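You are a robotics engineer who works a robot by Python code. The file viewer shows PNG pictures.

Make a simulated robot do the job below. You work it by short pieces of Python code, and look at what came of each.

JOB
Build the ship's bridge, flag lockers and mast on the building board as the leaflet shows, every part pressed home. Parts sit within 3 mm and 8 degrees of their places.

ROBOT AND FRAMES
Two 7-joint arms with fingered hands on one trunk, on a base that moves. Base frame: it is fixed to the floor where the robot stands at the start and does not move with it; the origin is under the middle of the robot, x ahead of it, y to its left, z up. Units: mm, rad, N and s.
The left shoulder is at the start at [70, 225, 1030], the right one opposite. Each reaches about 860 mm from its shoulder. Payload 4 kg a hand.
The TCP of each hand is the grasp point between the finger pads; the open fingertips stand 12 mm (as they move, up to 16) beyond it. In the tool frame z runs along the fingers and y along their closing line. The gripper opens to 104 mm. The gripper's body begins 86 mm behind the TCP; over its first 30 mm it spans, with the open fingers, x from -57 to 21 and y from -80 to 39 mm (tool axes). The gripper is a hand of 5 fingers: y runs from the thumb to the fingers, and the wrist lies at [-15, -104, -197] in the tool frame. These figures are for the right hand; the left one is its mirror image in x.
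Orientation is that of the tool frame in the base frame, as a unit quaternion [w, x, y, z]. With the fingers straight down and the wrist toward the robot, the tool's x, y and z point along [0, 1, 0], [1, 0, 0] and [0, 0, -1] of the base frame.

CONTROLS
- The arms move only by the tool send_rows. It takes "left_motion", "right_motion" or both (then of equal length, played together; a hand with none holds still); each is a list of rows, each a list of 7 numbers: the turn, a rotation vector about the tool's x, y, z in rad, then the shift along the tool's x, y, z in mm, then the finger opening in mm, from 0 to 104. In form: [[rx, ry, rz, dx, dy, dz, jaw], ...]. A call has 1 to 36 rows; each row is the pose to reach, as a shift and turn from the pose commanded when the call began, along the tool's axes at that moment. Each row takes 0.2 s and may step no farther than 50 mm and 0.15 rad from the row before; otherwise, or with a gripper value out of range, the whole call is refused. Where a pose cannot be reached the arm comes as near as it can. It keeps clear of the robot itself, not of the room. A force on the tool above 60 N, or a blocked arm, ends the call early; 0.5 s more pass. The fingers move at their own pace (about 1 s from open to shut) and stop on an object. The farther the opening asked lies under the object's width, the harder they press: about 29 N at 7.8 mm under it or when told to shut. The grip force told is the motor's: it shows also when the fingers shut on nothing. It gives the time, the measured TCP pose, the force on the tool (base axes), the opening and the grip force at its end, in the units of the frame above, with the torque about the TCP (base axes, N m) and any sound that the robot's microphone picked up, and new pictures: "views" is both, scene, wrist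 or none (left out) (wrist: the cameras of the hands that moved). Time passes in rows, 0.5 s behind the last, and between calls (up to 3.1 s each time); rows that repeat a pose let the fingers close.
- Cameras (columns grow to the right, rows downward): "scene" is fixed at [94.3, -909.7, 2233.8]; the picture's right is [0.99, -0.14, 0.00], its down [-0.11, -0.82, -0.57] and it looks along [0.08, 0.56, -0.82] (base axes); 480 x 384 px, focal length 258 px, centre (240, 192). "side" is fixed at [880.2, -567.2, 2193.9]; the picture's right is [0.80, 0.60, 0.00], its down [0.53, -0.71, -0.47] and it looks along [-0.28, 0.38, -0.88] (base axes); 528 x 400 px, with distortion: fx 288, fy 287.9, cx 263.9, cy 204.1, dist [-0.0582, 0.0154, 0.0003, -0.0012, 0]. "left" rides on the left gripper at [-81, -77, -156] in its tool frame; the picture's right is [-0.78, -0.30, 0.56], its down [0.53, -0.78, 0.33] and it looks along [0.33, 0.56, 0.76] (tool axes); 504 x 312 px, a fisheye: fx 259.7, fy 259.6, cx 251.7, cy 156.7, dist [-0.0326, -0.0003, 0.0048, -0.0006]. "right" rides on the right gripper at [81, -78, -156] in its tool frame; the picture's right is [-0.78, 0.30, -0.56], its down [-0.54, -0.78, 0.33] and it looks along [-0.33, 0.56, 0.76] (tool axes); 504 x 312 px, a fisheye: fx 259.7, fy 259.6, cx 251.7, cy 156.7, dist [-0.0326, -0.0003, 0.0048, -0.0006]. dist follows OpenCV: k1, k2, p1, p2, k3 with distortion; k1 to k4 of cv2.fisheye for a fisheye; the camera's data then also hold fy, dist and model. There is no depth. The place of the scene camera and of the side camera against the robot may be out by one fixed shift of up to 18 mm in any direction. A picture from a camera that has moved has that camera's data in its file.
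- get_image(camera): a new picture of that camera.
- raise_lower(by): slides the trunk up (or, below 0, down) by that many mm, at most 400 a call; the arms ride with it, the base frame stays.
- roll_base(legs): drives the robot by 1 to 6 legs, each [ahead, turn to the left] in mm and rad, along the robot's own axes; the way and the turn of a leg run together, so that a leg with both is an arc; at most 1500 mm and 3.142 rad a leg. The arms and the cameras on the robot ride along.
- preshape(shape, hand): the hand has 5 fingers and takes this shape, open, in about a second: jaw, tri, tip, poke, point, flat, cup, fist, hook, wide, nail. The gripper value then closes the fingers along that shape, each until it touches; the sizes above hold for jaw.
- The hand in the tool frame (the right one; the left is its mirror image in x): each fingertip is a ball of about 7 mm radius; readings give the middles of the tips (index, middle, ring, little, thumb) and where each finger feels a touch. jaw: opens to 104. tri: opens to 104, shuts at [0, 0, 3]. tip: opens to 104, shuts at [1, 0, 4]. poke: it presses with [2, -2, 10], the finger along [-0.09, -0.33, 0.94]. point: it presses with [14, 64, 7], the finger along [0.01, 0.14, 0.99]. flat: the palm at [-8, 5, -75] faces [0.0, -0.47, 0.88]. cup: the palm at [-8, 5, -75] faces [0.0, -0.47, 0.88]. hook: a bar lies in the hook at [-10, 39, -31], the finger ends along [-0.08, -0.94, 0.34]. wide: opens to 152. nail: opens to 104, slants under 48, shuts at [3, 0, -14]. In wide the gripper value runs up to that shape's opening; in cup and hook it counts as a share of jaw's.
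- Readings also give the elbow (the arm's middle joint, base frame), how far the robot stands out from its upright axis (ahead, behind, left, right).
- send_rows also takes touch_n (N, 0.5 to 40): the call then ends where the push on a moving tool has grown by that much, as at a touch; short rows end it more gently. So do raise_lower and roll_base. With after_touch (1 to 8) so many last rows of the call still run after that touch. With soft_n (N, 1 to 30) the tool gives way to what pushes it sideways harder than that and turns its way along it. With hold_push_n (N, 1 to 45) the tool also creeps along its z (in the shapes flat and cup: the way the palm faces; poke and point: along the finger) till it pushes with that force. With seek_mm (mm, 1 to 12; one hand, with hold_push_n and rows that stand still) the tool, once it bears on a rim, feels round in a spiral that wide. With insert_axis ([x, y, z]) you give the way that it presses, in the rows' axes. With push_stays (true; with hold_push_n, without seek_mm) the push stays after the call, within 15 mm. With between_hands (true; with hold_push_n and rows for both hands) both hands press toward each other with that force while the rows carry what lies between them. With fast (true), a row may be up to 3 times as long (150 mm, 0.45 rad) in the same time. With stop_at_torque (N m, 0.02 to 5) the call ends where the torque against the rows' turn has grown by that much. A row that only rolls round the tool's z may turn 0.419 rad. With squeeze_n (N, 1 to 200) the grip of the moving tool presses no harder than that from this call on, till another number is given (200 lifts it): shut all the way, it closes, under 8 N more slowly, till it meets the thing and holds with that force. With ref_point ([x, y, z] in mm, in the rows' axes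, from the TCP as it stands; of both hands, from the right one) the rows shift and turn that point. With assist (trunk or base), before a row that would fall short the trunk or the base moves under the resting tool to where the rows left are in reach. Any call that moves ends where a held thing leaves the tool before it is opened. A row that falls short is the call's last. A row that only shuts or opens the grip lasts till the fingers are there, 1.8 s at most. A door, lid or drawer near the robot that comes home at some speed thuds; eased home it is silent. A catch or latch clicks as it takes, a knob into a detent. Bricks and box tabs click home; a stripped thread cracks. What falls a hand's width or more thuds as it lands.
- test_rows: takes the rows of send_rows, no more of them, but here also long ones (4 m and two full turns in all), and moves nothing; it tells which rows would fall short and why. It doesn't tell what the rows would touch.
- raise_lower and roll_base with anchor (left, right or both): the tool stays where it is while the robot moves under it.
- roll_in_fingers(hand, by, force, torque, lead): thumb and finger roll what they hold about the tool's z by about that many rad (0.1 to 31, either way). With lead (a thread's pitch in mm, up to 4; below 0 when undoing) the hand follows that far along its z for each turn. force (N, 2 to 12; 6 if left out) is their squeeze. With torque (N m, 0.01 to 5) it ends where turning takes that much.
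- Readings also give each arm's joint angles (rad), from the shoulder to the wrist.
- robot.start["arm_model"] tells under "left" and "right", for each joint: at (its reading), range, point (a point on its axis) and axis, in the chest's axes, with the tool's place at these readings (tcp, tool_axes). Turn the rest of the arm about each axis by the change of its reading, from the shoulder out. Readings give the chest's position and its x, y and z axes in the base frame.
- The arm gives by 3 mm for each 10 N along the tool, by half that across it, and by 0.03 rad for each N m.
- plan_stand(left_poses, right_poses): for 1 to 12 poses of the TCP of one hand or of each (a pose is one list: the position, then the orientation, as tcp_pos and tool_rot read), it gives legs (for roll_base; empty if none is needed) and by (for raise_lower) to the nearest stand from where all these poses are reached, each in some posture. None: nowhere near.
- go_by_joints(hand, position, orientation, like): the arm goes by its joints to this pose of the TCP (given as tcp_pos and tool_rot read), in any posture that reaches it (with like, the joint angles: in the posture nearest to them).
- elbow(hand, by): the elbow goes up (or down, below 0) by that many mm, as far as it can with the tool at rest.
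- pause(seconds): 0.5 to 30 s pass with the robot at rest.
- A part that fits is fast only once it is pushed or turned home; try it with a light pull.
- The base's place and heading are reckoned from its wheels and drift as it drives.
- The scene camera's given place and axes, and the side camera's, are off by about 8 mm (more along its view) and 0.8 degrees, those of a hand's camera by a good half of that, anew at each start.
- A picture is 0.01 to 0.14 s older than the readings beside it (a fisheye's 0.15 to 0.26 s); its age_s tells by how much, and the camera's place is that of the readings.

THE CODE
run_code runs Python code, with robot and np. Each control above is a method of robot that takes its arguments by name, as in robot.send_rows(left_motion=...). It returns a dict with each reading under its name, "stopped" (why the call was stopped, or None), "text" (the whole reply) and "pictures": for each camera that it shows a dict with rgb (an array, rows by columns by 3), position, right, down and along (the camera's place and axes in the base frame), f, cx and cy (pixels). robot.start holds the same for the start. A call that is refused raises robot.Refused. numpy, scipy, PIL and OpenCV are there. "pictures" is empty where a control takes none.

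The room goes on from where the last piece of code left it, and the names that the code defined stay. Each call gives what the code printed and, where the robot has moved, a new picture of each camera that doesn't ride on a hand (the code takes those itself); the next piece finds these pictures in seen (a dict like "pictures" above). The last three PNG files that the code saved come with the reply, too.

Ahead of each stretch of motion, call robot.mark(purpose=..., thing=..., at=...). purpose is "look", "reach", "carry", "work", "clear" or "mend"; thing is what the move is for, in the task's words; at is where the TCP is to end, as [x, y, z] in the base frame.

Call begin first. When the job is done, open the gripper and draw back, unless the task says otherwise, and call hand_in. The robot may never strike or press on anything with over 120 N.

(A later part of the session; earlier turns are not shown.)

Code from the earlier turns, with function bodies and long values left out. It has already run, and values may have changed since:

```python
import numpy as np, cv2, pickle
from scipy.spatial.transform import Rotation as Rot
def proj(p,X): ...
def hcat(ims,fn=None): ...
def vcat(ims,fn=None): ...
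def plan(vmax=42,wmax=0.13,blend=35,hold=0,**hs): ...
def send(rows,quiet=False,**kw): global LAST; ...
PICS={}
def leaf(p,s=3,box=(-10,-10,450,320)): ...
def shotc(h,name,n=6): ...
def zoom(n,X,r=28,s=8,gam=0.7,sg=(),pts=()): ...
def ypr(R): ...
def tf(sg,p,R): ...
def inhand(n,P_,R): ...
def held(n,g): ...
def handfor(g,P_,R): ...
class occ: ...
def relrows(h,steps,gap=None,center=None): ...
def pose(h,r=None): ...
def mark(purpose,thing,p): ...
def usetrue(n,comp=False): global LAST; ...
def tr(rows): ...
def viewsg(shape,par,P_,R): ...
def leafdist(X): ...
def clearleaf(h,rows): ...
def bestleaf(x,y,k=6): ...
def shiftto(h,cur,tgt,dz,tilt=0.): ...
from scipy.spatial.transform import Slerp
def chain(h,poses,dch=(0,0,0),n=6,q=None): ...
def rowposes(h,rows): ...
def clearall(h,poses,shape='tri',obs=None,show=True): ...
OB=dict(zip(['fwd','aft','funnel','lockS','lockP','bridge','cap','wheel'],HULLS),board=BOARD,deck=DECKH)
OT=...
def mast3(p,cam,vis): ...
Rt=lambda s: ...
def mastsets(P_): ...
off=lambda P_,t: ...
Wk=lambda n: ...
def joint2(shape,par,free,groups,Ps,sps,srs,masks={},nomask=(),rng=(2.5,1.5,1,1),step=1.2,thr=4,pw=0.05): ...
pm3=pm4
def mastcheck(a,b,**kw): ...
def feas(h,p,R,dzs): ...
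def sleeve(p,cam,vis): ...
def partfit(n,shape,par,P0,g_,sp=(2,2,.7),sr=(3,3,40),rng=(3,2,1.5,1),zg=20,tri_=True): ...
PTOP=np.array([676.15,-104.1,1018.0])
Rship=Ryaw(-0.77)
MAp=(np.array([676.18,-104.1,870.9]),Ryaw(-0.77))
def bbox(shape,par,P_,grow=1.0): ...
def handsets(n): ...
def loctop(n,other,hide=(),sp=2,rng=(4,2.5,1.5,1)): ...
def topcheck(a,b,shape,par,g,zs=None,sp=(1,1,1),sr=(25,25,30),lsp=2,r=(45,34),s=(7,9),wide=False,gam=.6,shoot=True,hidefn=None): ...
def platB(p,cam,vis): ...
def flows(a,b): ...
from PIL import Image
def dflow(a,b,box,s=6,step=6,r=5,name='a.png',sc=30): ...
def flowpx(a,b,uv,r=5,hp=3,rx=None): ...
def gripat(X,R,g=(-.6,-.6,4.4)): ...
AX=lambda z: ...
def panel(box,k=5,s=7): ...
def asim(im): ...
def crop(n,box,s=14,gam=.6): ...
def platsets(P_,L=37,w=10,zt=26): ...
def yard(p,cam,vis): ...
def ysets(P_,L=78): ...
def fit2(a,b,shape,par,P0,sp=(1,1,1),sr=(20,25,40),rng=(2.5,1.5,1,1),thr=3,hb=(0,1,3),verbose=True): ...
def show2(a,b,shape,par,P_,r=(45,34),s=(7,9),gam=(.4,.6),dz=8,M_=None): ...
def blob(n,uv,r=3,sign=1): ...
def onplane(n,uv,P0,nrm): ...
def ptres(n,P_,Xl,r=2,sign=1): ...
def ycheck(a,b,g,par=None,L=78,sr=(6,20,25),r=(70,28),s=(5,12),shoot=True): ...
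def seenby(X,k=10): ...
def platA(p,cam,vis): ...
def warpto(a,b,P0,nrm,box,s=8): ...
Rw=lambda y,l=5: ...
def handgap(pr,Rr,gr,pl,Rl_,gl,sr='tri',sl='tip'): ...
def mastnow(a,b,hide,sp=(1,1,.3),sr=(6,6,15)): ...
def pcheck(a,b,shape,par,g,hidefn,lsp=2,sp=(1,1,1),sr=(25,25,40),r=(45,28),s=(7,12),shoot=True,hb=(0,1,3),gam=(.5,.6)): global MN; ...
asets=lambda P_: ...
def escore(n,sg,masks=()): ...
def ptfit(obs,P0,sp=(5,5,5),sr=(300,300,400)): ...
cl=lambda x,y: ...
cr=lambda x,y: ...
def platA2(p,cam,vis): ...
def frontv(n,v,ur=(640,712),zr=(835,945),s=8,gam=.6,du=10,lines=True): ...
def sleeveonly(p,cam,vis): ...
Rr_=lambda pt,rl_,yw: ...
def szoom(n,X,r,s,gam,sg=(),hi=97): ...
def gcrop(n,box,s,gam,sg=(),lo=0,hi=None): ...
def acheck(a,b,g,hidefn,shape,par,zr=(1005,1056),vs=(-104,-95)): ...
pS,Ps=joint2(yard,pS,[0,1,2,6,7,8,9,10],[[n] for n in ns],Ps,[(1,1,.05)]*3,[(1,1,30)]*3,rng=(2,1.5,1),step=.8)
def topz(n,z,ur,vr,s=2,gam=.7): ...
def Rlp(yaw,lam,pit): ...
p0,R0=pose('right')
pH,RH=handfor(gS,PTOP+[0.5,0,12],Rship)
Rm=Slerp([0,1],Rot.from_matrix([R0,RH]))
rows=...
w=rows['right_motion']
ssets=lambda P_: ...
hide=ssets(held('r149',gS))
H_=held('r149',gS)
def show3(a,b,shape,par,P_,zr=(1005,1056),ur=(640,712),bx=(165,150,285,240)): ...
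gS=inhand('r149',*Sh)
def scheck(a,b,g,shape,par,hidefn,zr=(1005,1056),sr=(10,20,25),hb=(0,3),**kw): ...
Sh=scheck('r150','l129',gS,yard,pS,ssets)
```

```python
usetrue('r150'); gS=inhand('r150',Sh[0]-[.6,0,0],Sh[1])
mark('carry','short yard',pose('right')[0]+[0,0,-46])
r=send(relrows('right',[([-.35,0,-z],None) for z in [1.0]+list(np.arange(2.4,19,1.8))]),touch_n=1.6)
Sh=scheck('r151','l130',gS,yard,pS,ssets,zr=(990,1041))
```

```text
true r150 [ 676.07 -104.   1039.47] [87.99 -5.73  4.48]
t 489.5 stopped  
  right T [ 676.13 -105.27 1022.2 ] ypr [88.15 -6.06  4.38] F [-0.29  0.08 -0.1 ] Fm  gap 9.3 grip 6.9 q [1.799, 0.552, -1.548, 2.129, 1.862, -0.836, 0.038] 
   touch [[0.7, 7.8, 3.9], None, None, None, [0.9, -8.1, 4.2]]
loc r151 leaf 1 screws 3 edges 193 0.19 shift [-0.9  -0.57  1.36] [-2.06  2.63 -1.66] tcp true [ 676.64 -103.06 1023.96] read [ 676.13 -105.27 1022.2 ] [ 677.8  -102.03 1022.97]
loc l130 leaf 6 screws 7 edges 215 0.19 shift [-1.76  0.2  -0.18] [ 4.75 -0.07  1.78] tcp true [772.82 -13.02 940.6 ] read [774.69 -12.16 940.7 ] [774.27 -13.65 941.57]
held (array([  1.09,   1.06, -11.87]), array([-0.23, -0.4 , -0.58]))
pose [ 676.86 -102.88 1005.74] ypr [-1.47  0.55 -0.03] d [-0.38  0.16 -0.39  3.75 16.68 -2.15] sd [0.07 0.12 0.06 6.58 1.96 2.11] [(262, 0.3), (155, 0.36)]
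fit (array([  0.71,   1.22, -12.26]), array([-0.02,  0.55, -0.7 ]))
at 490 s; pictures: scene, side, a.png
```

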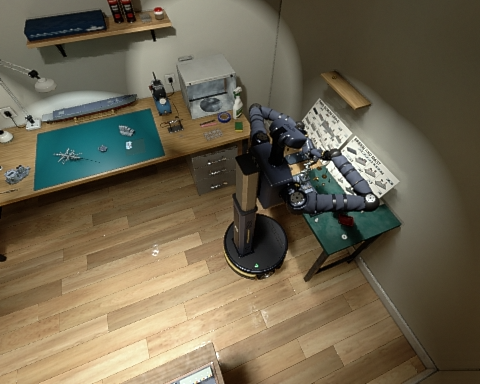

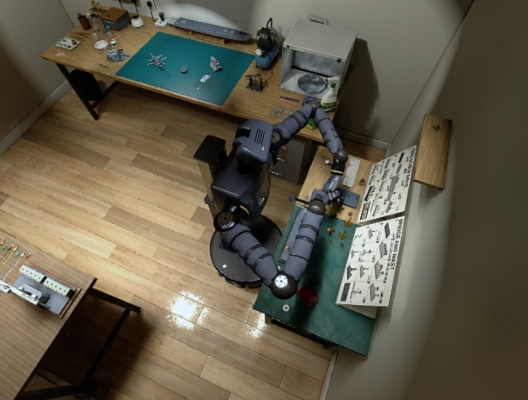

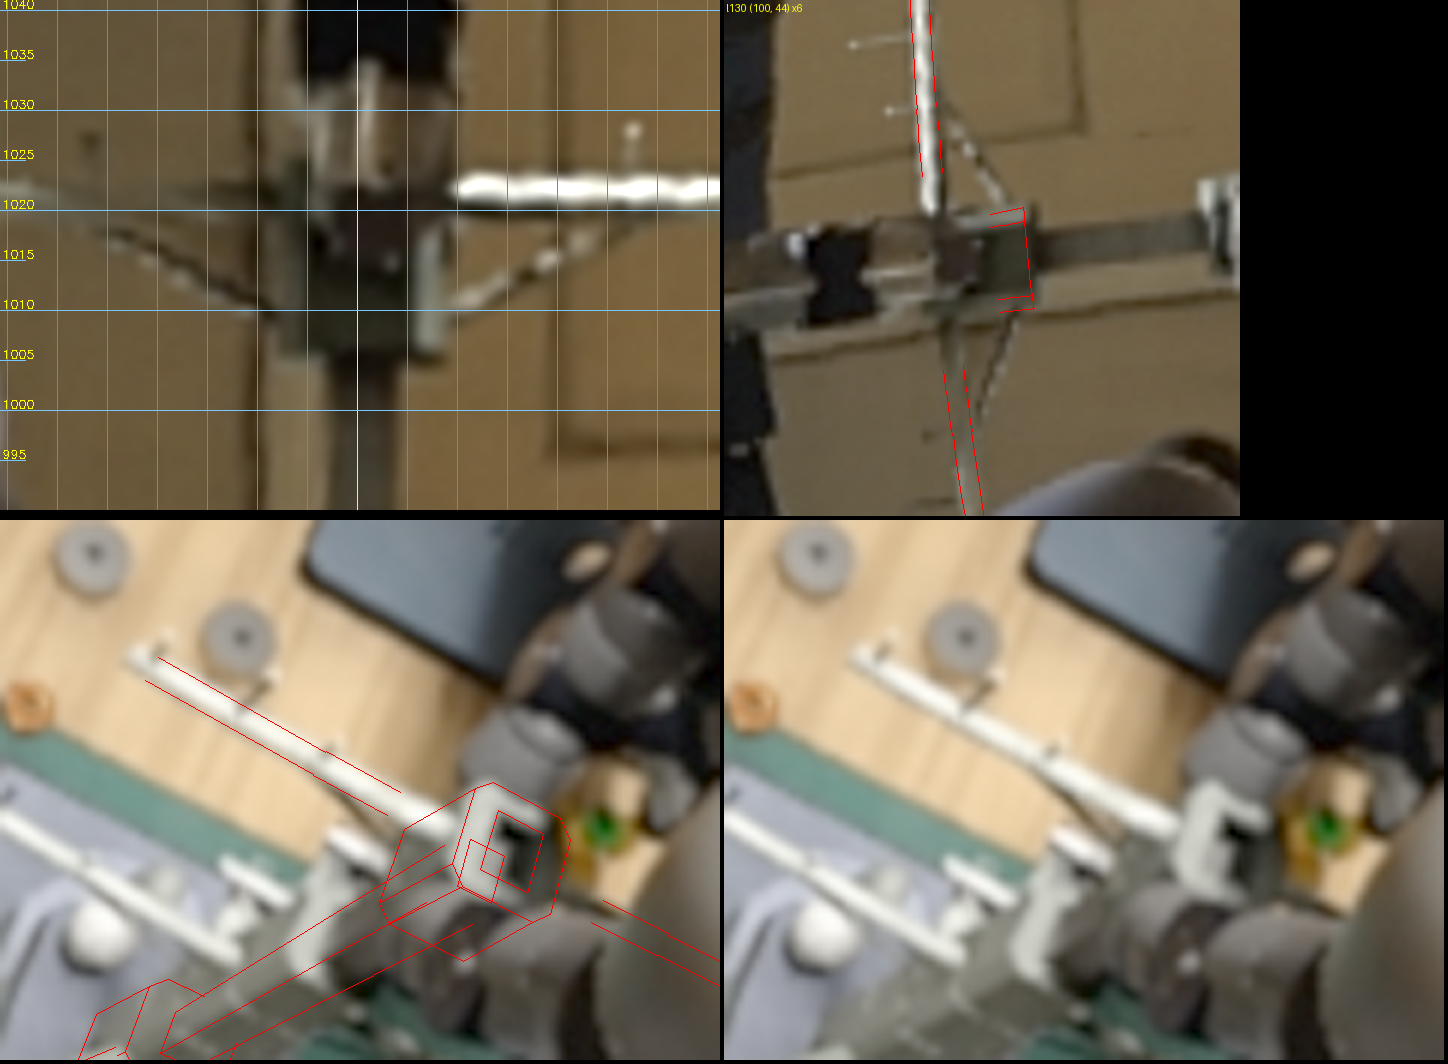

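```python
usetrue('r151'); gS=inhand('r151',*Sh)
zs=list(np.linspace(3,24,7))+[26,27.5]+list(np.arange(28.5,37,.8))
r=send(relrows('right',[([0,-.5,-z],None) for z in zs]),touch_n=3.6)
Sh=scheck('r152','l131',gS,yard,pS,ssets,zr=(960,1011))
```

```text
true r151 [ 676.64 -103.06 1023.96] [87.96 -5.84  4.61]
t 492.5 stopped stopped in row 13 (right hand): the force on the tool changed by as much as was asked; the 
  right T [ 677.06 -106.04  995.6 ] ypr [88.15 -6.06  4.38] F [ 0.16 -0.56  0.9 ] Fm  gap 9.4 grip 6.8 q [1.761, 0.553, -1.606, 2.149, 1.787, -0.785, 0.045] 
   touch [[0.3, 7.8, 3.9], None, None, None, [1.5, -7.1, 4.0]]
loc r152 leaf 1 screws 4 edges 191 0.18 shift [-0.21  0.18  0.31] [-3.98 -1.03 -0.25] tcp true [ 676.32 -103.8   994.86] read [ 677.06 -106.04  995.6 ] [ 676.33 -103.33  994.86]
loc l131 leaf 6 screws 6 edges 195 0.19 shift [-1.47  0.39 -0.34] [4.11 0.49 1.38] tcp true [772.88 -12.97 940.51] read [774.57 -12.23 940.8 ] [774.14 -13.72 941.59]
held (array([  0.47,   0.47, -41.36]), array([-0.06,  0.31, -0.66]))
pose [ 677.08 -103.5   977.6 ] ypr [-1.3   0.39  1.08] d [ 0.47  0.13  0.96 20.09  1.06  2.18] sd [0.07 0.12 0.06 6.53 1.87 1.9 ] [(236, 0.23), (139, 0.24)]
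fit (array([  0.93,   0.6 , -40.4 ]), array([ 1.09,  0.37, -0.53]))
at 493 s; pictures: scene, side, a.png
```

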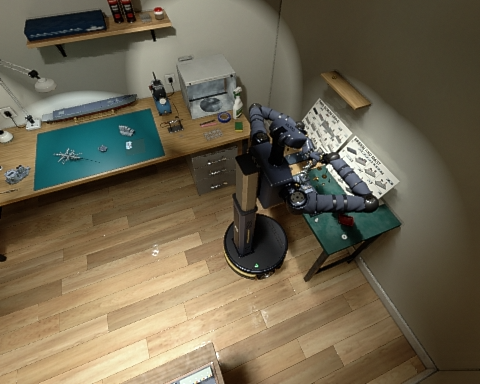

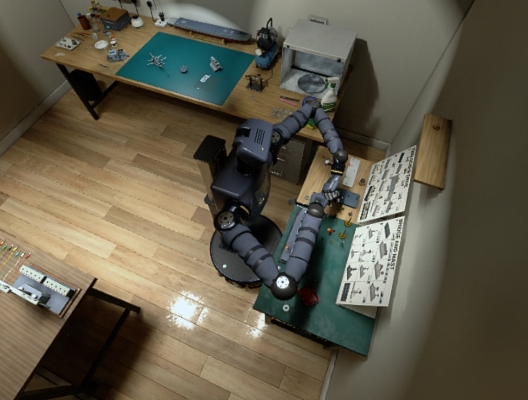

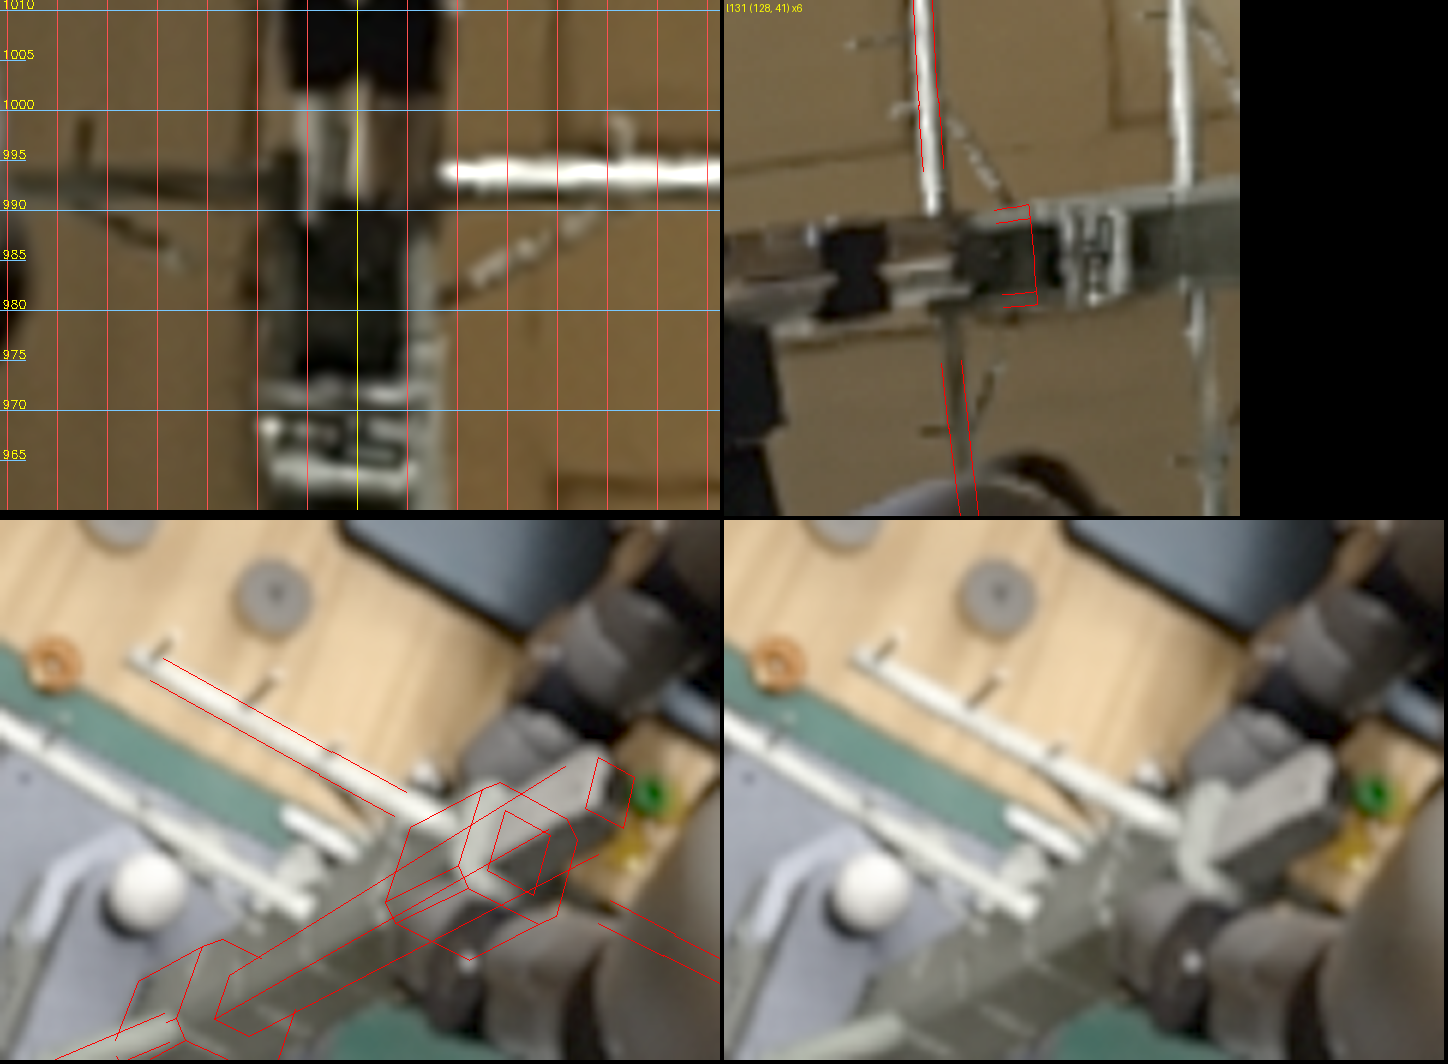

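```python
XD=np.array([721,-536,766.]); XT=np.array([620,-368,785.])
cD=seenby(XD,12); cT=seenby(XT,14); print(cD); print(cT)
vcat([hcat([zoom(m,XD,32,6,.8) for m,_,_ in cD[i:i+4]]) for i in (0,4)],'a.png')
vcat([hcat([zoom(m,XT,40,5,.8) for m,_,_ in cT[i:i+4]]) for i in (0,4,8)],'b.png')
vcat([hcat([asim(leaf(PICS[n],8,(105,203,112,98))) for n in ('l2','l44')])],'c.png')
```

```text
[('r23', np.float64(1.39), [696, -607, 938]), ('r128', np.float64(1.31), [796, -619, 930]), ('r129', np.float64(1.31), [796, -619, 930]), ('r22', np.float64(1.13), [694, -604, 983]), ('r127', np.float64(1.12), [792, -618, 972]), ('r42', np.float64(0.89), [650, -498, 1048]), ('r43', np.float64(0.89), [650, -498, 1048]), ('r44', np.float64(0.89), [649, -498, 1048]), ('r45', np.float64(0.89), [650, -498, 1048]), ('r46', np.float64(0.89), [650, -498, 1048]), ('r47', np.float64(0.89), [650, -498, 1048]), ('r48', np.float64(0.89), [650, -498, 1048])]
[('r34', np.float64(1.65), [592, -408, 934]), ('r35', np.float64(1.65), [592, -408, 935]), ('r33', np.float64(1.56), [592, -412, 943]), ('r4', np.float64(1.47), [548, -412, 940]), ('l20', np.float64(1.36), [595, -347, 973]), ('l19', np.float64(1.34), [595, -348, 976]), ('l18', np.float64(1.29), [596, -346, 985]), ('r32', np.float64(1.26), [588, -405, 986]), ('r3', np.float64(1.21), [550, -410, 985]), ('r19', np.float64(0.99), [793, -350, 983]), ('r20', np.float64(0.99), [805, -347, 971]), ('r21', np.float64(0.99), [805, -347, 971]), ('r14', np.float64(0.96), [552, -177, 966]), ('r15', np.float64(0.96), [551, -177, 966])]
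at 493 s; pictures: a.png, b.png, c.png
```

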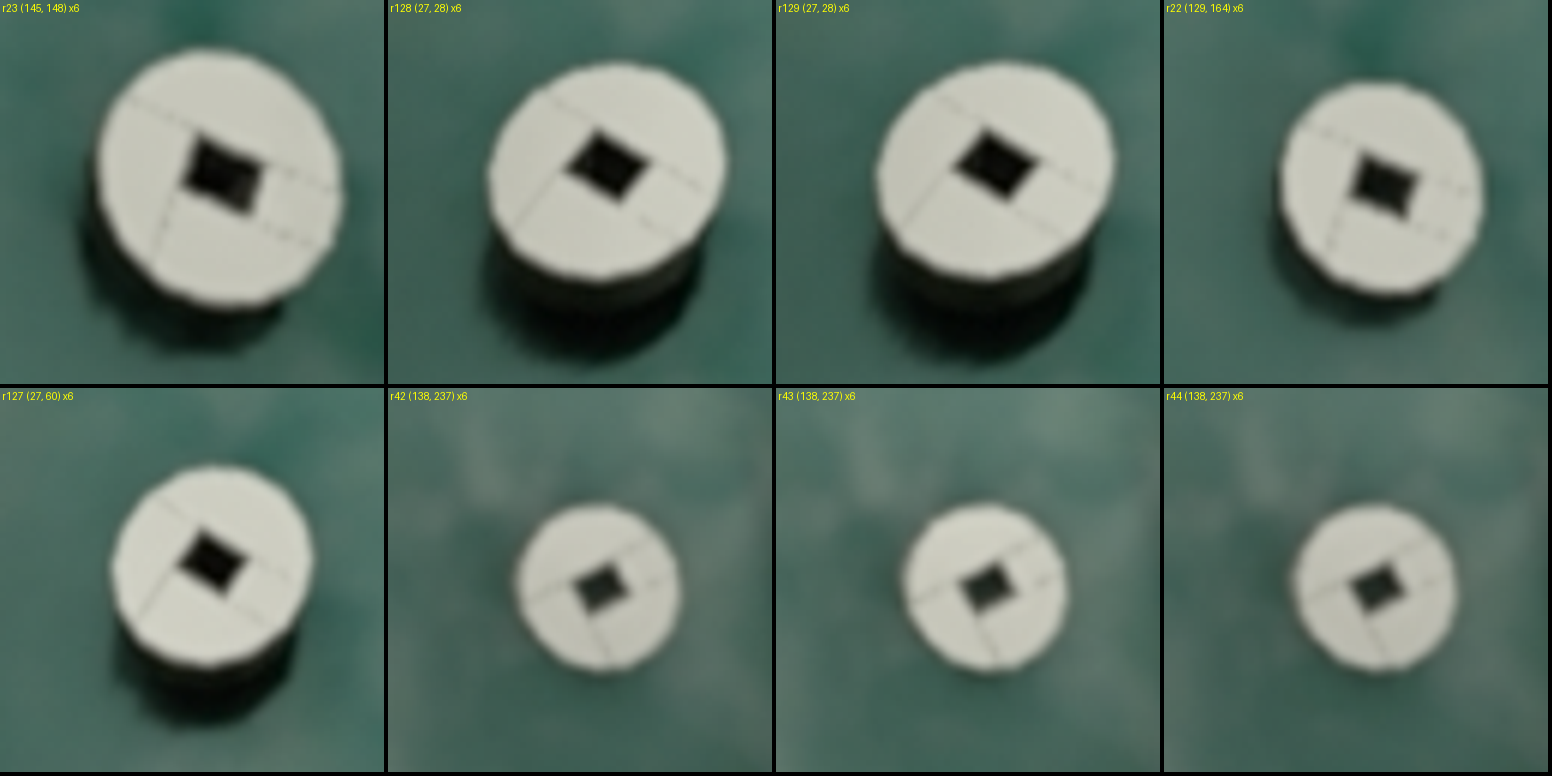

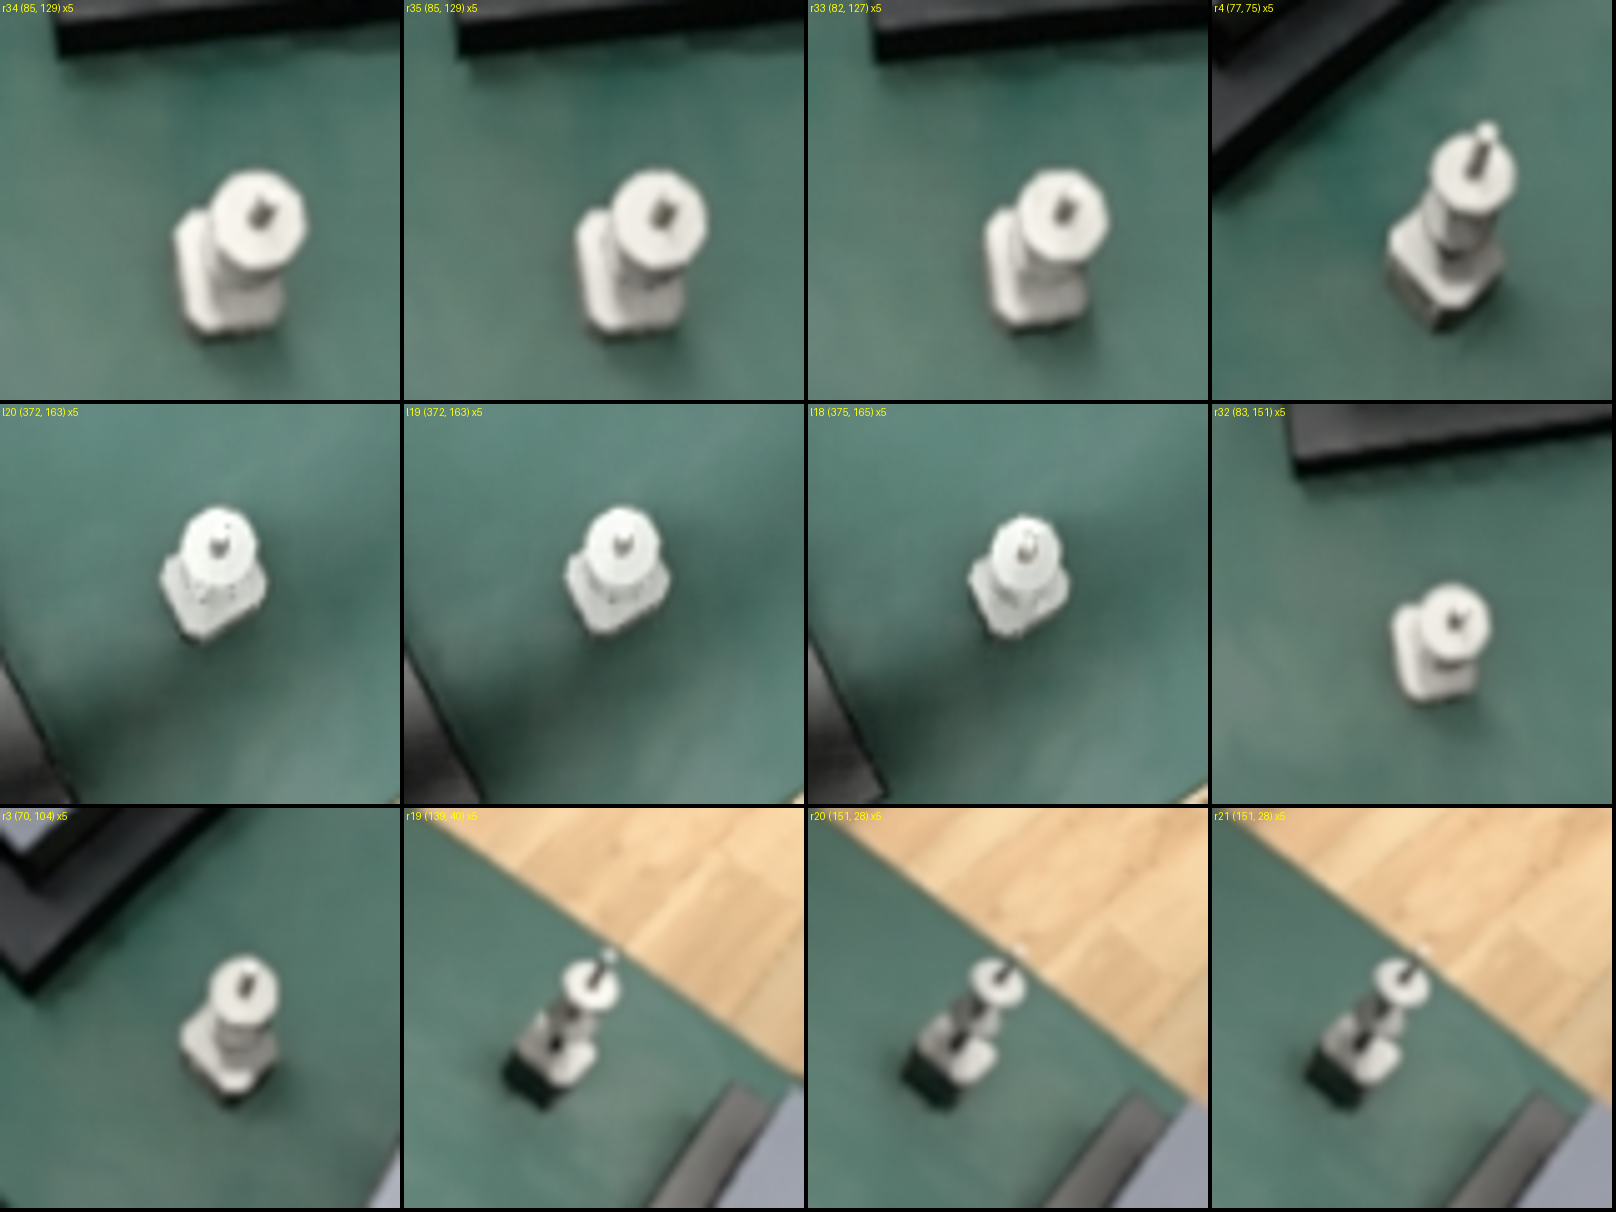

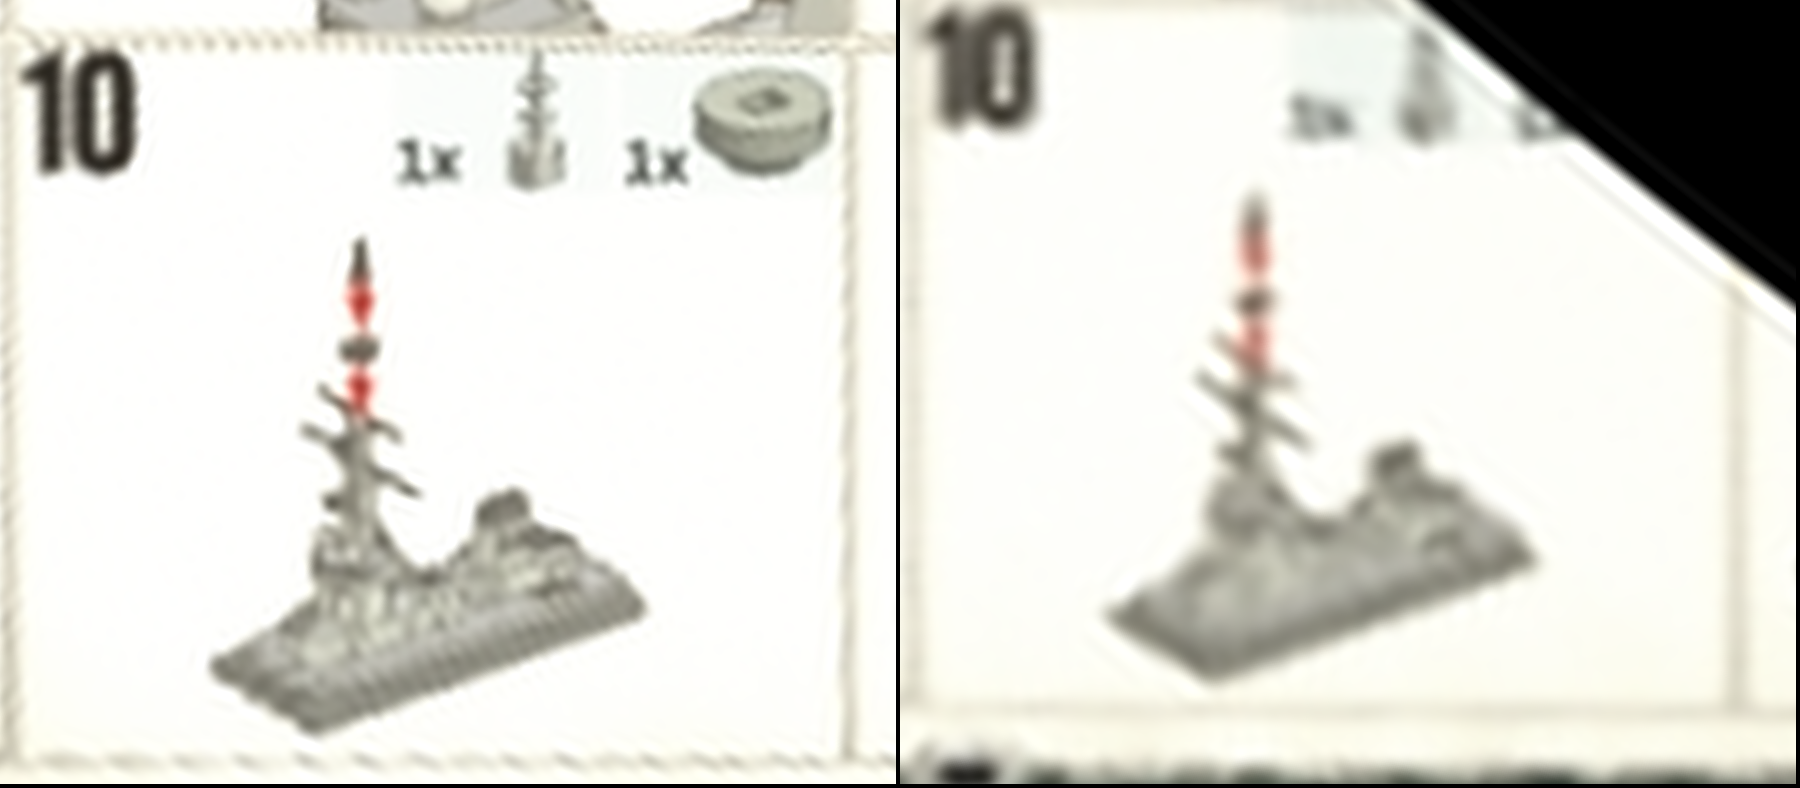

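```python
import inspect
import types
print(XD,XT,cD,cT)
print(seenby(XD)); print(seenby(XT))
for n in ['l131','r152']:
    print(n,PICS[n].keys())
vcat([hcat([zoom(n,XD,r=26,s=8) for n in ['r23','r128','r22','r127']]), hcat([zoom(n,XT,r=26,s=8) for n in ['r34','r33','r4','r19']])],'a.png')
```

```text
[ 721. -536.  766.] [ 620. -368.  785.] [('r23', np.float64(1.39), [696, -607, 938]), ('r128', np.float64(1.31), [796, -619, 930]), ('r129', np.float64(1.31), [796, -619, 930]), ('r22', np.float64(1.13), [694, -604, 983]), ('r127', np.float64(1.12), [792, -618, 972]), ('r42', np.float64(0.89), [650, -498, 1048]), ('r43', np.float64(0.89), [650, -498, 1048]), ('r44', np.float64(0.89), [649, -498, 1048]), ('r45', np.float64(0.89), [650, -498, 1048]), ('r46', np.float64(0.89), [650, -498, 1048]), ('r47', np.float64(0.89), [650, -498, 1048]), ('r48', np.float64(0.89), [650, -498, 1048])] [('r34', np.float64(1.65), [592, -408, 934]), ('r35', np.float64(1.65), [592, -408, 935]), ('r33', np.float64(1.56), [592, -412, 943]), ('r4', np.float64(1.47), [548, -412, 940]), ('l20', np.float64(1.36), [595, -347, 973]), ('l19', np.float64(1.34), [595, -348, 976]), ('l18', np.float64(1.29), [596, -346, 985]), ('r32', np.float64(1.26), [588, -405, 986]), ('r3', np.float64(1.21), [550, -410, 985]), ('r19', np.float64(0.99), [793, -350, 983]), ('r20', np.float64(0.99), [805, -347, 971]), ('r21', np.float64(0.99), [805, -347, 971]), ('r14', np.float64(0.96), [552, -177, 966]), ('r15', np.float64(0.96), [551, -177, 966])]
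[('r23', np.float64(1.39), [696, -607, 938]), ('r128', np.float64(1.31), [796, -619, 930]), ('r129', np.float64(1.31), [796, -619, 930]), ('r22', np.float64(1.13), [694, -604, 983]), ('r127', np.float64(1.12), [792, -618, 972]), ('r42', np.float64(0.89), [650, -498, 1048]), ('r43', np.float64(0.89), [650, -498, 1048]), ('r44', np.float64(0.89), [649, -498, 1048]), ('r45', np.float64(0.89), [650, -498, 1048]), ('r46', np.float64(0.89), [650, -498, 1048])]
[('r34', np.float64(1.65), [592, -408, 934]), ('r35', np.float64(1.65), [592, -408, 935]), ('r33', np.float64(1.56), [592, -412, 943]), ('r4', np.float64(1.47), [548, -412, 940]), ('l20', np.float64(1.36), [595, -347, 973]), ('l19', np.float64(1.34), [595, -348, 976]), ('l18', np.float64(1.29), [596, -346, 985]), ('r32', np.float64(1.26), [588, -405, 986]), ('r3', np.float64(1.21), [550, -410, 985]), ('r19', np.float64(0.99), [793, -350, 983])]
l131 dict_keys(['position', 'right', 'down', 'along', 'f', 'cx', 'cy', 'fy', 'dist', 'model', 'age_s', 'rgb', 'spread', 'hand', 'tcp', 'R', 'tips', 'gap', 'raw', 'Rc', 'tcpc', 'SD'])
r152 dict_keys(['position', 'right', 'down', 'along', 'f', 'cx', 'cy', 'fy', 'dist', 'model', 'age_s', 'rgb', 'spread', 'hand', 'tcp', 'R', 'tips', 'gap', 'raw', 'Rc', 'tcpc', 'SD'])
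at 493 s; pictures: a.png
```

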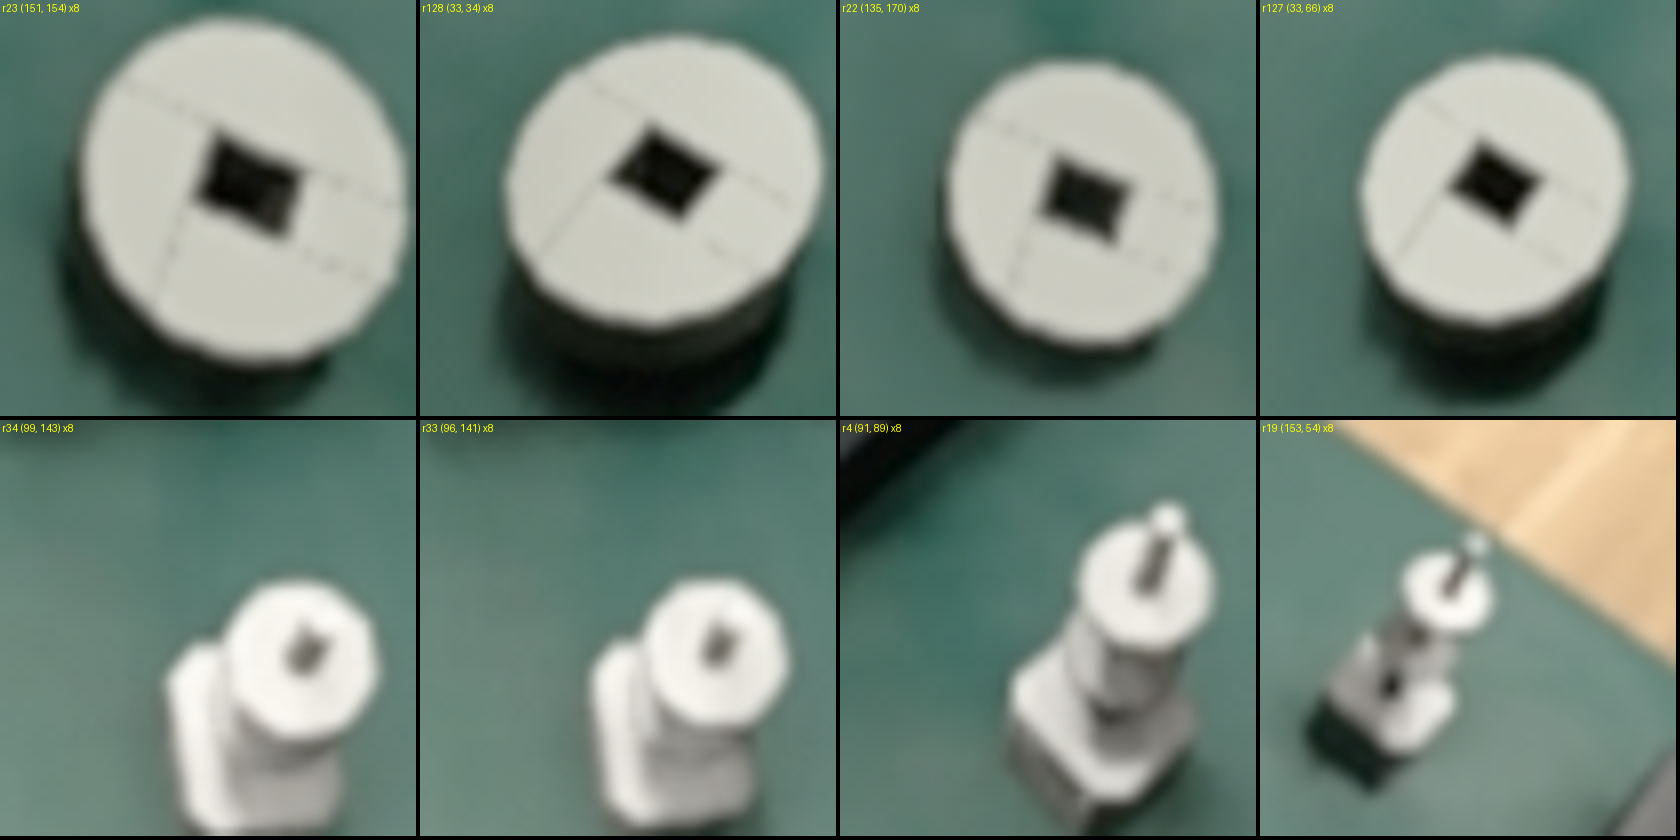

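```python
print([ (k,v['position'].round().tolist()) for k,v in PICS.items() if 'hand' in v][:12])
vcat([hcat([topz(n,770,(700,745),(-560,-512),s=9) for n in ['r23','r128','r22','r127']])],'a.png')
import os; print(sorted(os.listdir('.')))
```

```text
[('l1', [761.0, -19.0, 1329.0]), ('r1', [698.0, -265.0, 1212.0]), ('l0', [514.0, 13.0, 1180.0]), ('r0', [392.0, -209.0, 1063.0]), ('l2', [834.0, -160.0, 1024.0]), ('r2', [586.0, -489.0, 1095.0]), ('l3', [862.0, -296.0, 1099.0]), ('l4', [852.0, -367.0, 1027.0]), ('l5', [728.0, -200.0, 986.0]), ('r3', [550.0, -410.0, 985.0]), ('l6', [726.0, -199.0, 940.0]), ('r4', [548.0, -412.0, 940.0])]
['.link', '.mark', '.new', '.shown', 'a.png', 'b.png', 'c.png', 'l.png', 'lib.py', 'lib2.py', 'lib3.py', 'lib4.py', 'lib5.py', 'lib6.py', 'lib7.py', 'lib8.py', 'lib9.py', 'now.json', 'pics', 'pics.pkl', 'printed.txt', 'r.png', 's.png', 'sc.png', 't1.png', 't2.png', 't3.png', 'x.png']
at 493 s; pictures: a.png
```

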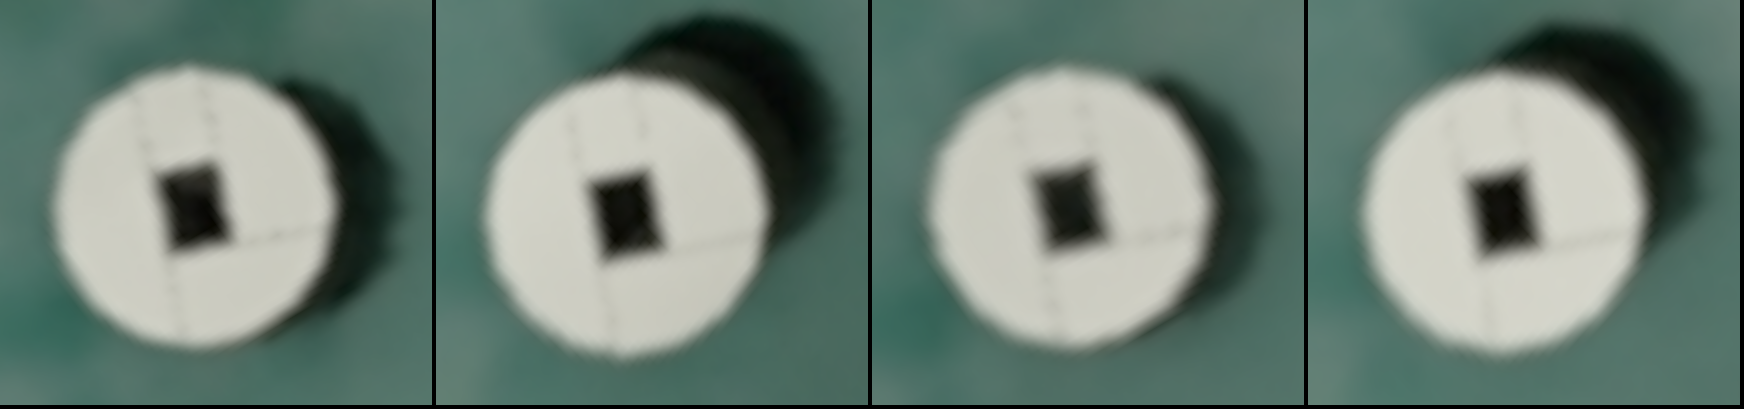

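```python
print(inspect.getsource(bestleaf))
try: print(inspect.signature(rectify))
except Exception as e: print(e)
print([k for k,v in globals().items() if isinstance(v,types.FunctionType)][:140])
big_=[Image.fromarray(np.asarray(PICS[n]['rgb']).astype(np.uint8)).resize((1008,624),Image.BICUBIC) for n in ['l2','l4']]
vcat(big_,'a.png')
```

```text
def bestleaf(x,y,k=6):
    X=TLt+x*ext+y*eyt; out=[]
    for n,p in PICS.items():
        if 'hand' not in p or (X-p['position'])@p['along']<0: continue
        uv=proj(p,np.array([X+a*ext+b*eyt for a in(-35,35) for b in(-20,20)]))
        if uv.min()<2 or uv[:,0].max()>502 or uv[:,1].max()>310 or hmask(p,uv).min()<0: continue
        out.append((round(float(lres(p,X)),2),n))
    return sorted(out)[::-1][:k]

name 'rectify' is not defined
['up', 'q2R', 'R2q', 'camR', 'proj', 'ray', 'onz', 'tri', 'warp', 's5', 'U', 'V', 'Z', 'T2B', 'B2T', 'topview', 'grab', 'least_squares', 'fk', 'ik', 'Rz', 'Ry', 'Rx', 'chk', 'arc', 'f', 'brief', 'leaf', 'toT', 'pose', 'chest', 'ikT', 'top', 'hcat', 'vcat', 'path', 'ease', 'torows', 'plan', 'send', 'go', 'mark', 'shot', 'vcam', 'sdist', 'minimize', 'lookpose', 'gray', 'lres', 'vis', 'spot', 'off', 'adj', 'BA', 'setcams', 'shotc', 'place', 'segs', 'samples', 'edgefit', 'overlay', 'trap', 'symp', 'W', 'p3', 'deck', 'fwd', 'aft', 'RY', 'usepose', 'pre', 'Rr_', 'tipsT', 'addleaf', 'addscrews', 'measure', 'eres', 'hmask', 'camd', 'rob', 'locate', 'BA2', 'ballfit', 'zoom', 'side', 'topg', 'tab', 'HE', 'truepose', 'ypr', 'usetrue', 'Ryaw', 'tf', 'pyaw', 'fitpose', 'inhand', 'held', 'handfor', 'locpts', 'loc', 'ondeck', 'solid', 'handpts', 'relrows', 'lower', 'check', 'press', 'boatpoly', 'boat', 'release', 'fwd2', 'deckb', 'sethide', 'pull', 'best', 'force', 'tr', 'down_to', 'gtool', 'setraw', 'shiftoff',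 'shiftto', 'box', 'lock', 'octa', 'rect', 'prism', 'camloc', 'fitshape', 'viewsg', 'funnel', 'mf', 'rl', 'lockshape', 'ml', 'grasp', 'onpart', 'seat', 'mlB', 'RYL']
at 493 s; pictures: a.png
```

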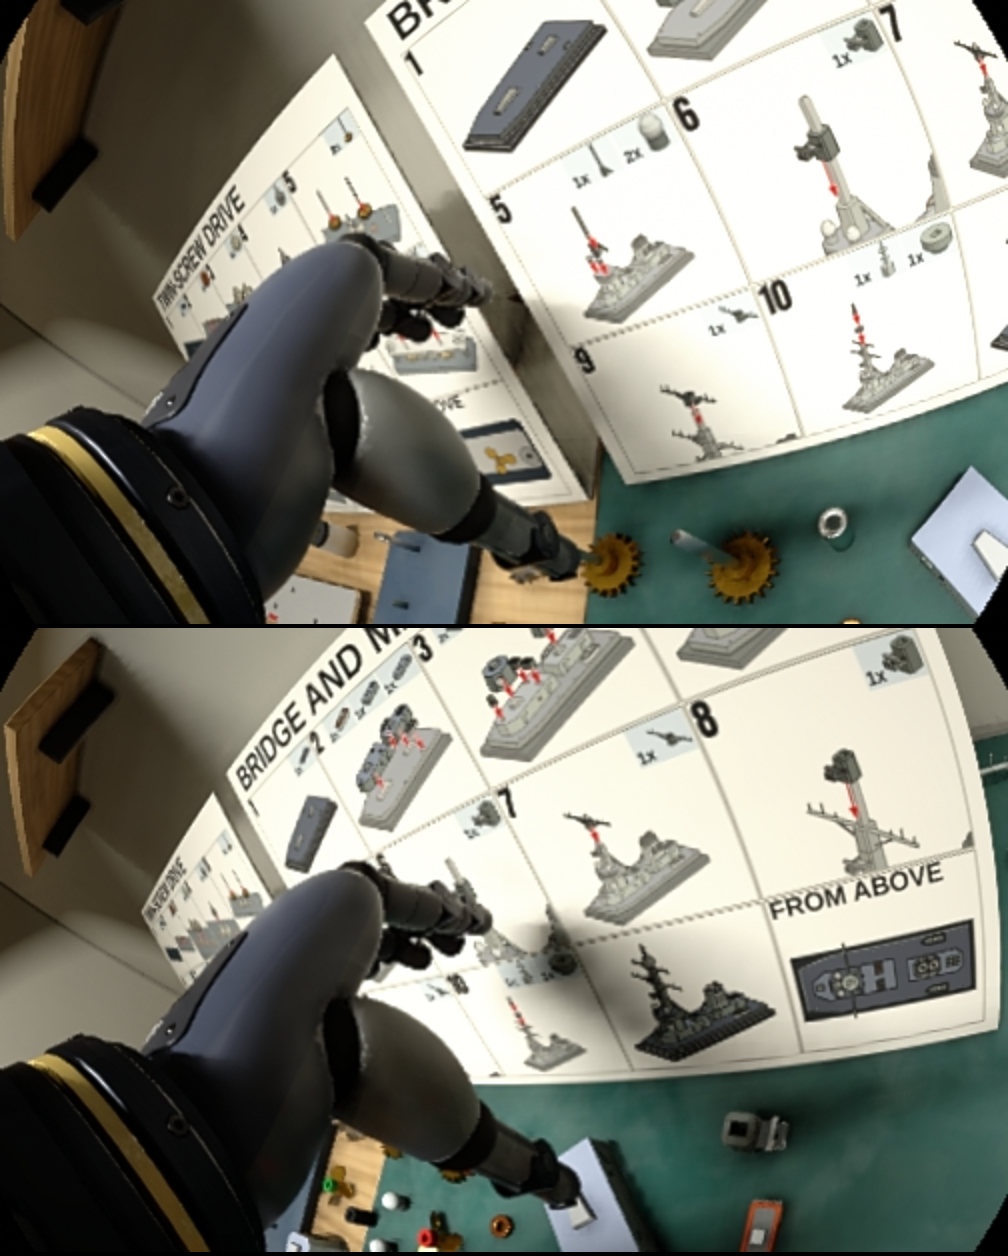

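```python
def cb_(n,X,r): 
    uv=proj(PICS[n],np.array(X,float)); return (int(uv[0]-r),int(uv[1]-r),int(uv[0]+r),int(uv[1]+r))
ims_=[]
for n in ['r128','r129','r127','r23']:
    ims_.append(gcrop(n,cb_(n,[719,-538,764],30),7,.7,lo=0,hi=90))
vcat([hcat(ims_)],'a.png')
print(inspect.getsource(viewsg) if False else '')
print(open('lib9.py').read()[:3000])
print(seenby(XD,40))
```

```text
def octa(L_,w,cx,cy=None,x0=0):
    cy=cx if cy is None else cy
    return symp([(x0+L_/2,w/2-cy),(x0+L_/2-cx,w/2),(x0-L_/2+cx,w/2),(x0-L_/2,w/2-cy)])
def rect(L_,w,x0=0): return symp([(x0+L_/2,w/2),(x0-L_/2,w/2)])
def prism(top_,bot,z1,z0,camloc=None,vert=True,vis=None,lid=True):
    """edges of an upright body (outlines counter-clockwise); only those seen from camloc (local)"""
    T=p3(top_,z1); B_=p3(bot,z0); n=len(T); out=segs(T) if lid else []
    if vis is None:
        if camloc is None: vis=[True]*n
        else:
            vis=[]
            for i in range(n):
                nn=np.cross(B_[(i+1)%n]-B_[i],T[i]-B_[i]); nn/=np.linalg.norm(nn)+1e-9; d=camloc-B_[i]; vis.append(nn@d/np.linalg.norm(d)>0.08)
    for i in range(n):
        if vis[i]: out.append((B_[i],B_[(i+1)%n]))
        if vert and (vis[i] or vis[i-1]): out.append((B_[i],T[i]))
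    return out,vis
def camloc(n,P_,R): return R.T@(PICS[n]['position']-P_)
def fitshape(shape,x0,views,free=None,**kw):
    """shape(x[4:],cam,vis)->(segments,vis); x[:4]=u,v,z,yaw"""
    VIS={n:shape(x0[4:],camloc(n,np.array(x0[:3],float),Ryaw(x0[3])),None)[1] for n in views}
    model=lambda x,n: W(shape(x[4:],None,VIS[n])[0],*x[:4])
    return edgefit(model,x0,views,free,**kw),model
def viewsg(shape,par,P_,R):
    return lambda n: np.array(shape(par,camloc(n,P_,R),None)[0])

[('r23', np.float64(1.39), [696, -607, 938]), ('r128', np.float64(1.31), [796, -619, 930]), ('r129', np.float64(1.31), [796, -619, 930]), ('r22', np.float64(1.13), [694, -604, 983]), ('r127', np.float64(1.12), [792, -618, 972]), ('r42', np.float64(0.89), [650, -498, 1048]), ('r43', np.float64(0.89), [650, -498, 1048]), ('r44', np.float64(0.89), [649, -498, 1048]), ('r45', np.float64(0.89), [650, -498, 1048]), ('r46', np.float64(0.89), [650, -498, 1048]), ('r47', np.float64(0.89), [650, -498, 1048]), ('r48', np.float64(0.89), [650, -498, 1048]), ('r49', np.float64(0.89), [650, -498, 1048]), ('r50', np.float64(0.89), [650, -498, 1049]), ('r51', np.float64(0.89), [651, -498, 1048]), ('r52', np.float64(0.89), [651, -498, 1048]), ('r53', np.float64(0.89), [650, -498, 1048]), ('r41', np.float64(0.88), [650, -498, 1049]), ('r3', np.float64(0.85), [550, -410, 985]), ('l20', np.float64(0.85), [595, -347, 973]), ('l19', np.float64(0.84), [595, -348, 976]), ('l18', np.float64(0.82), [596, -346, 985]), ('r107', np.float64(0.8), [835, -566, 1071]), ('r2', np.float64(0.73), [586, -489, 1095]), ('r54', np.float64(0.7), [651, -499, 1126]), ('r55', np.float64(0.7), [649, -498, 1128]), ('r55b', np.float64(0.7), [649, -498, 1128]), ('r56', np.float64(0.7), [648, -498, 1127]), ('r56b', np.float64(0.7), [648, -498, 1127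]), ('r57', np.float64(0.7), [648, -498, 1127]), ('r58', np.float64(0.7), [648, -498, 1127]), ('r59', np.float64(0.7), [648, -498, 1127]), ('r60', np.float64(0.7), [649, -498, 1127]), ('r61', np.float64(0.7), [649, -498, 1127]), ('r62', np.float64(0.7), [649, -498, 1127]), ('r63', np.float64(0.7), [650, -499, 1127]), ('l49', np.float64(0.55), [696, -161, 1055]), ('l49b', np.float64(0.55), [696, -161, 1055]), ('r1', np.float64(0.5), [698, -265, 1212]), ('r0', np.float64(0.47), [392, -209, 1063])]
at 493 s; pictures: a.png
```

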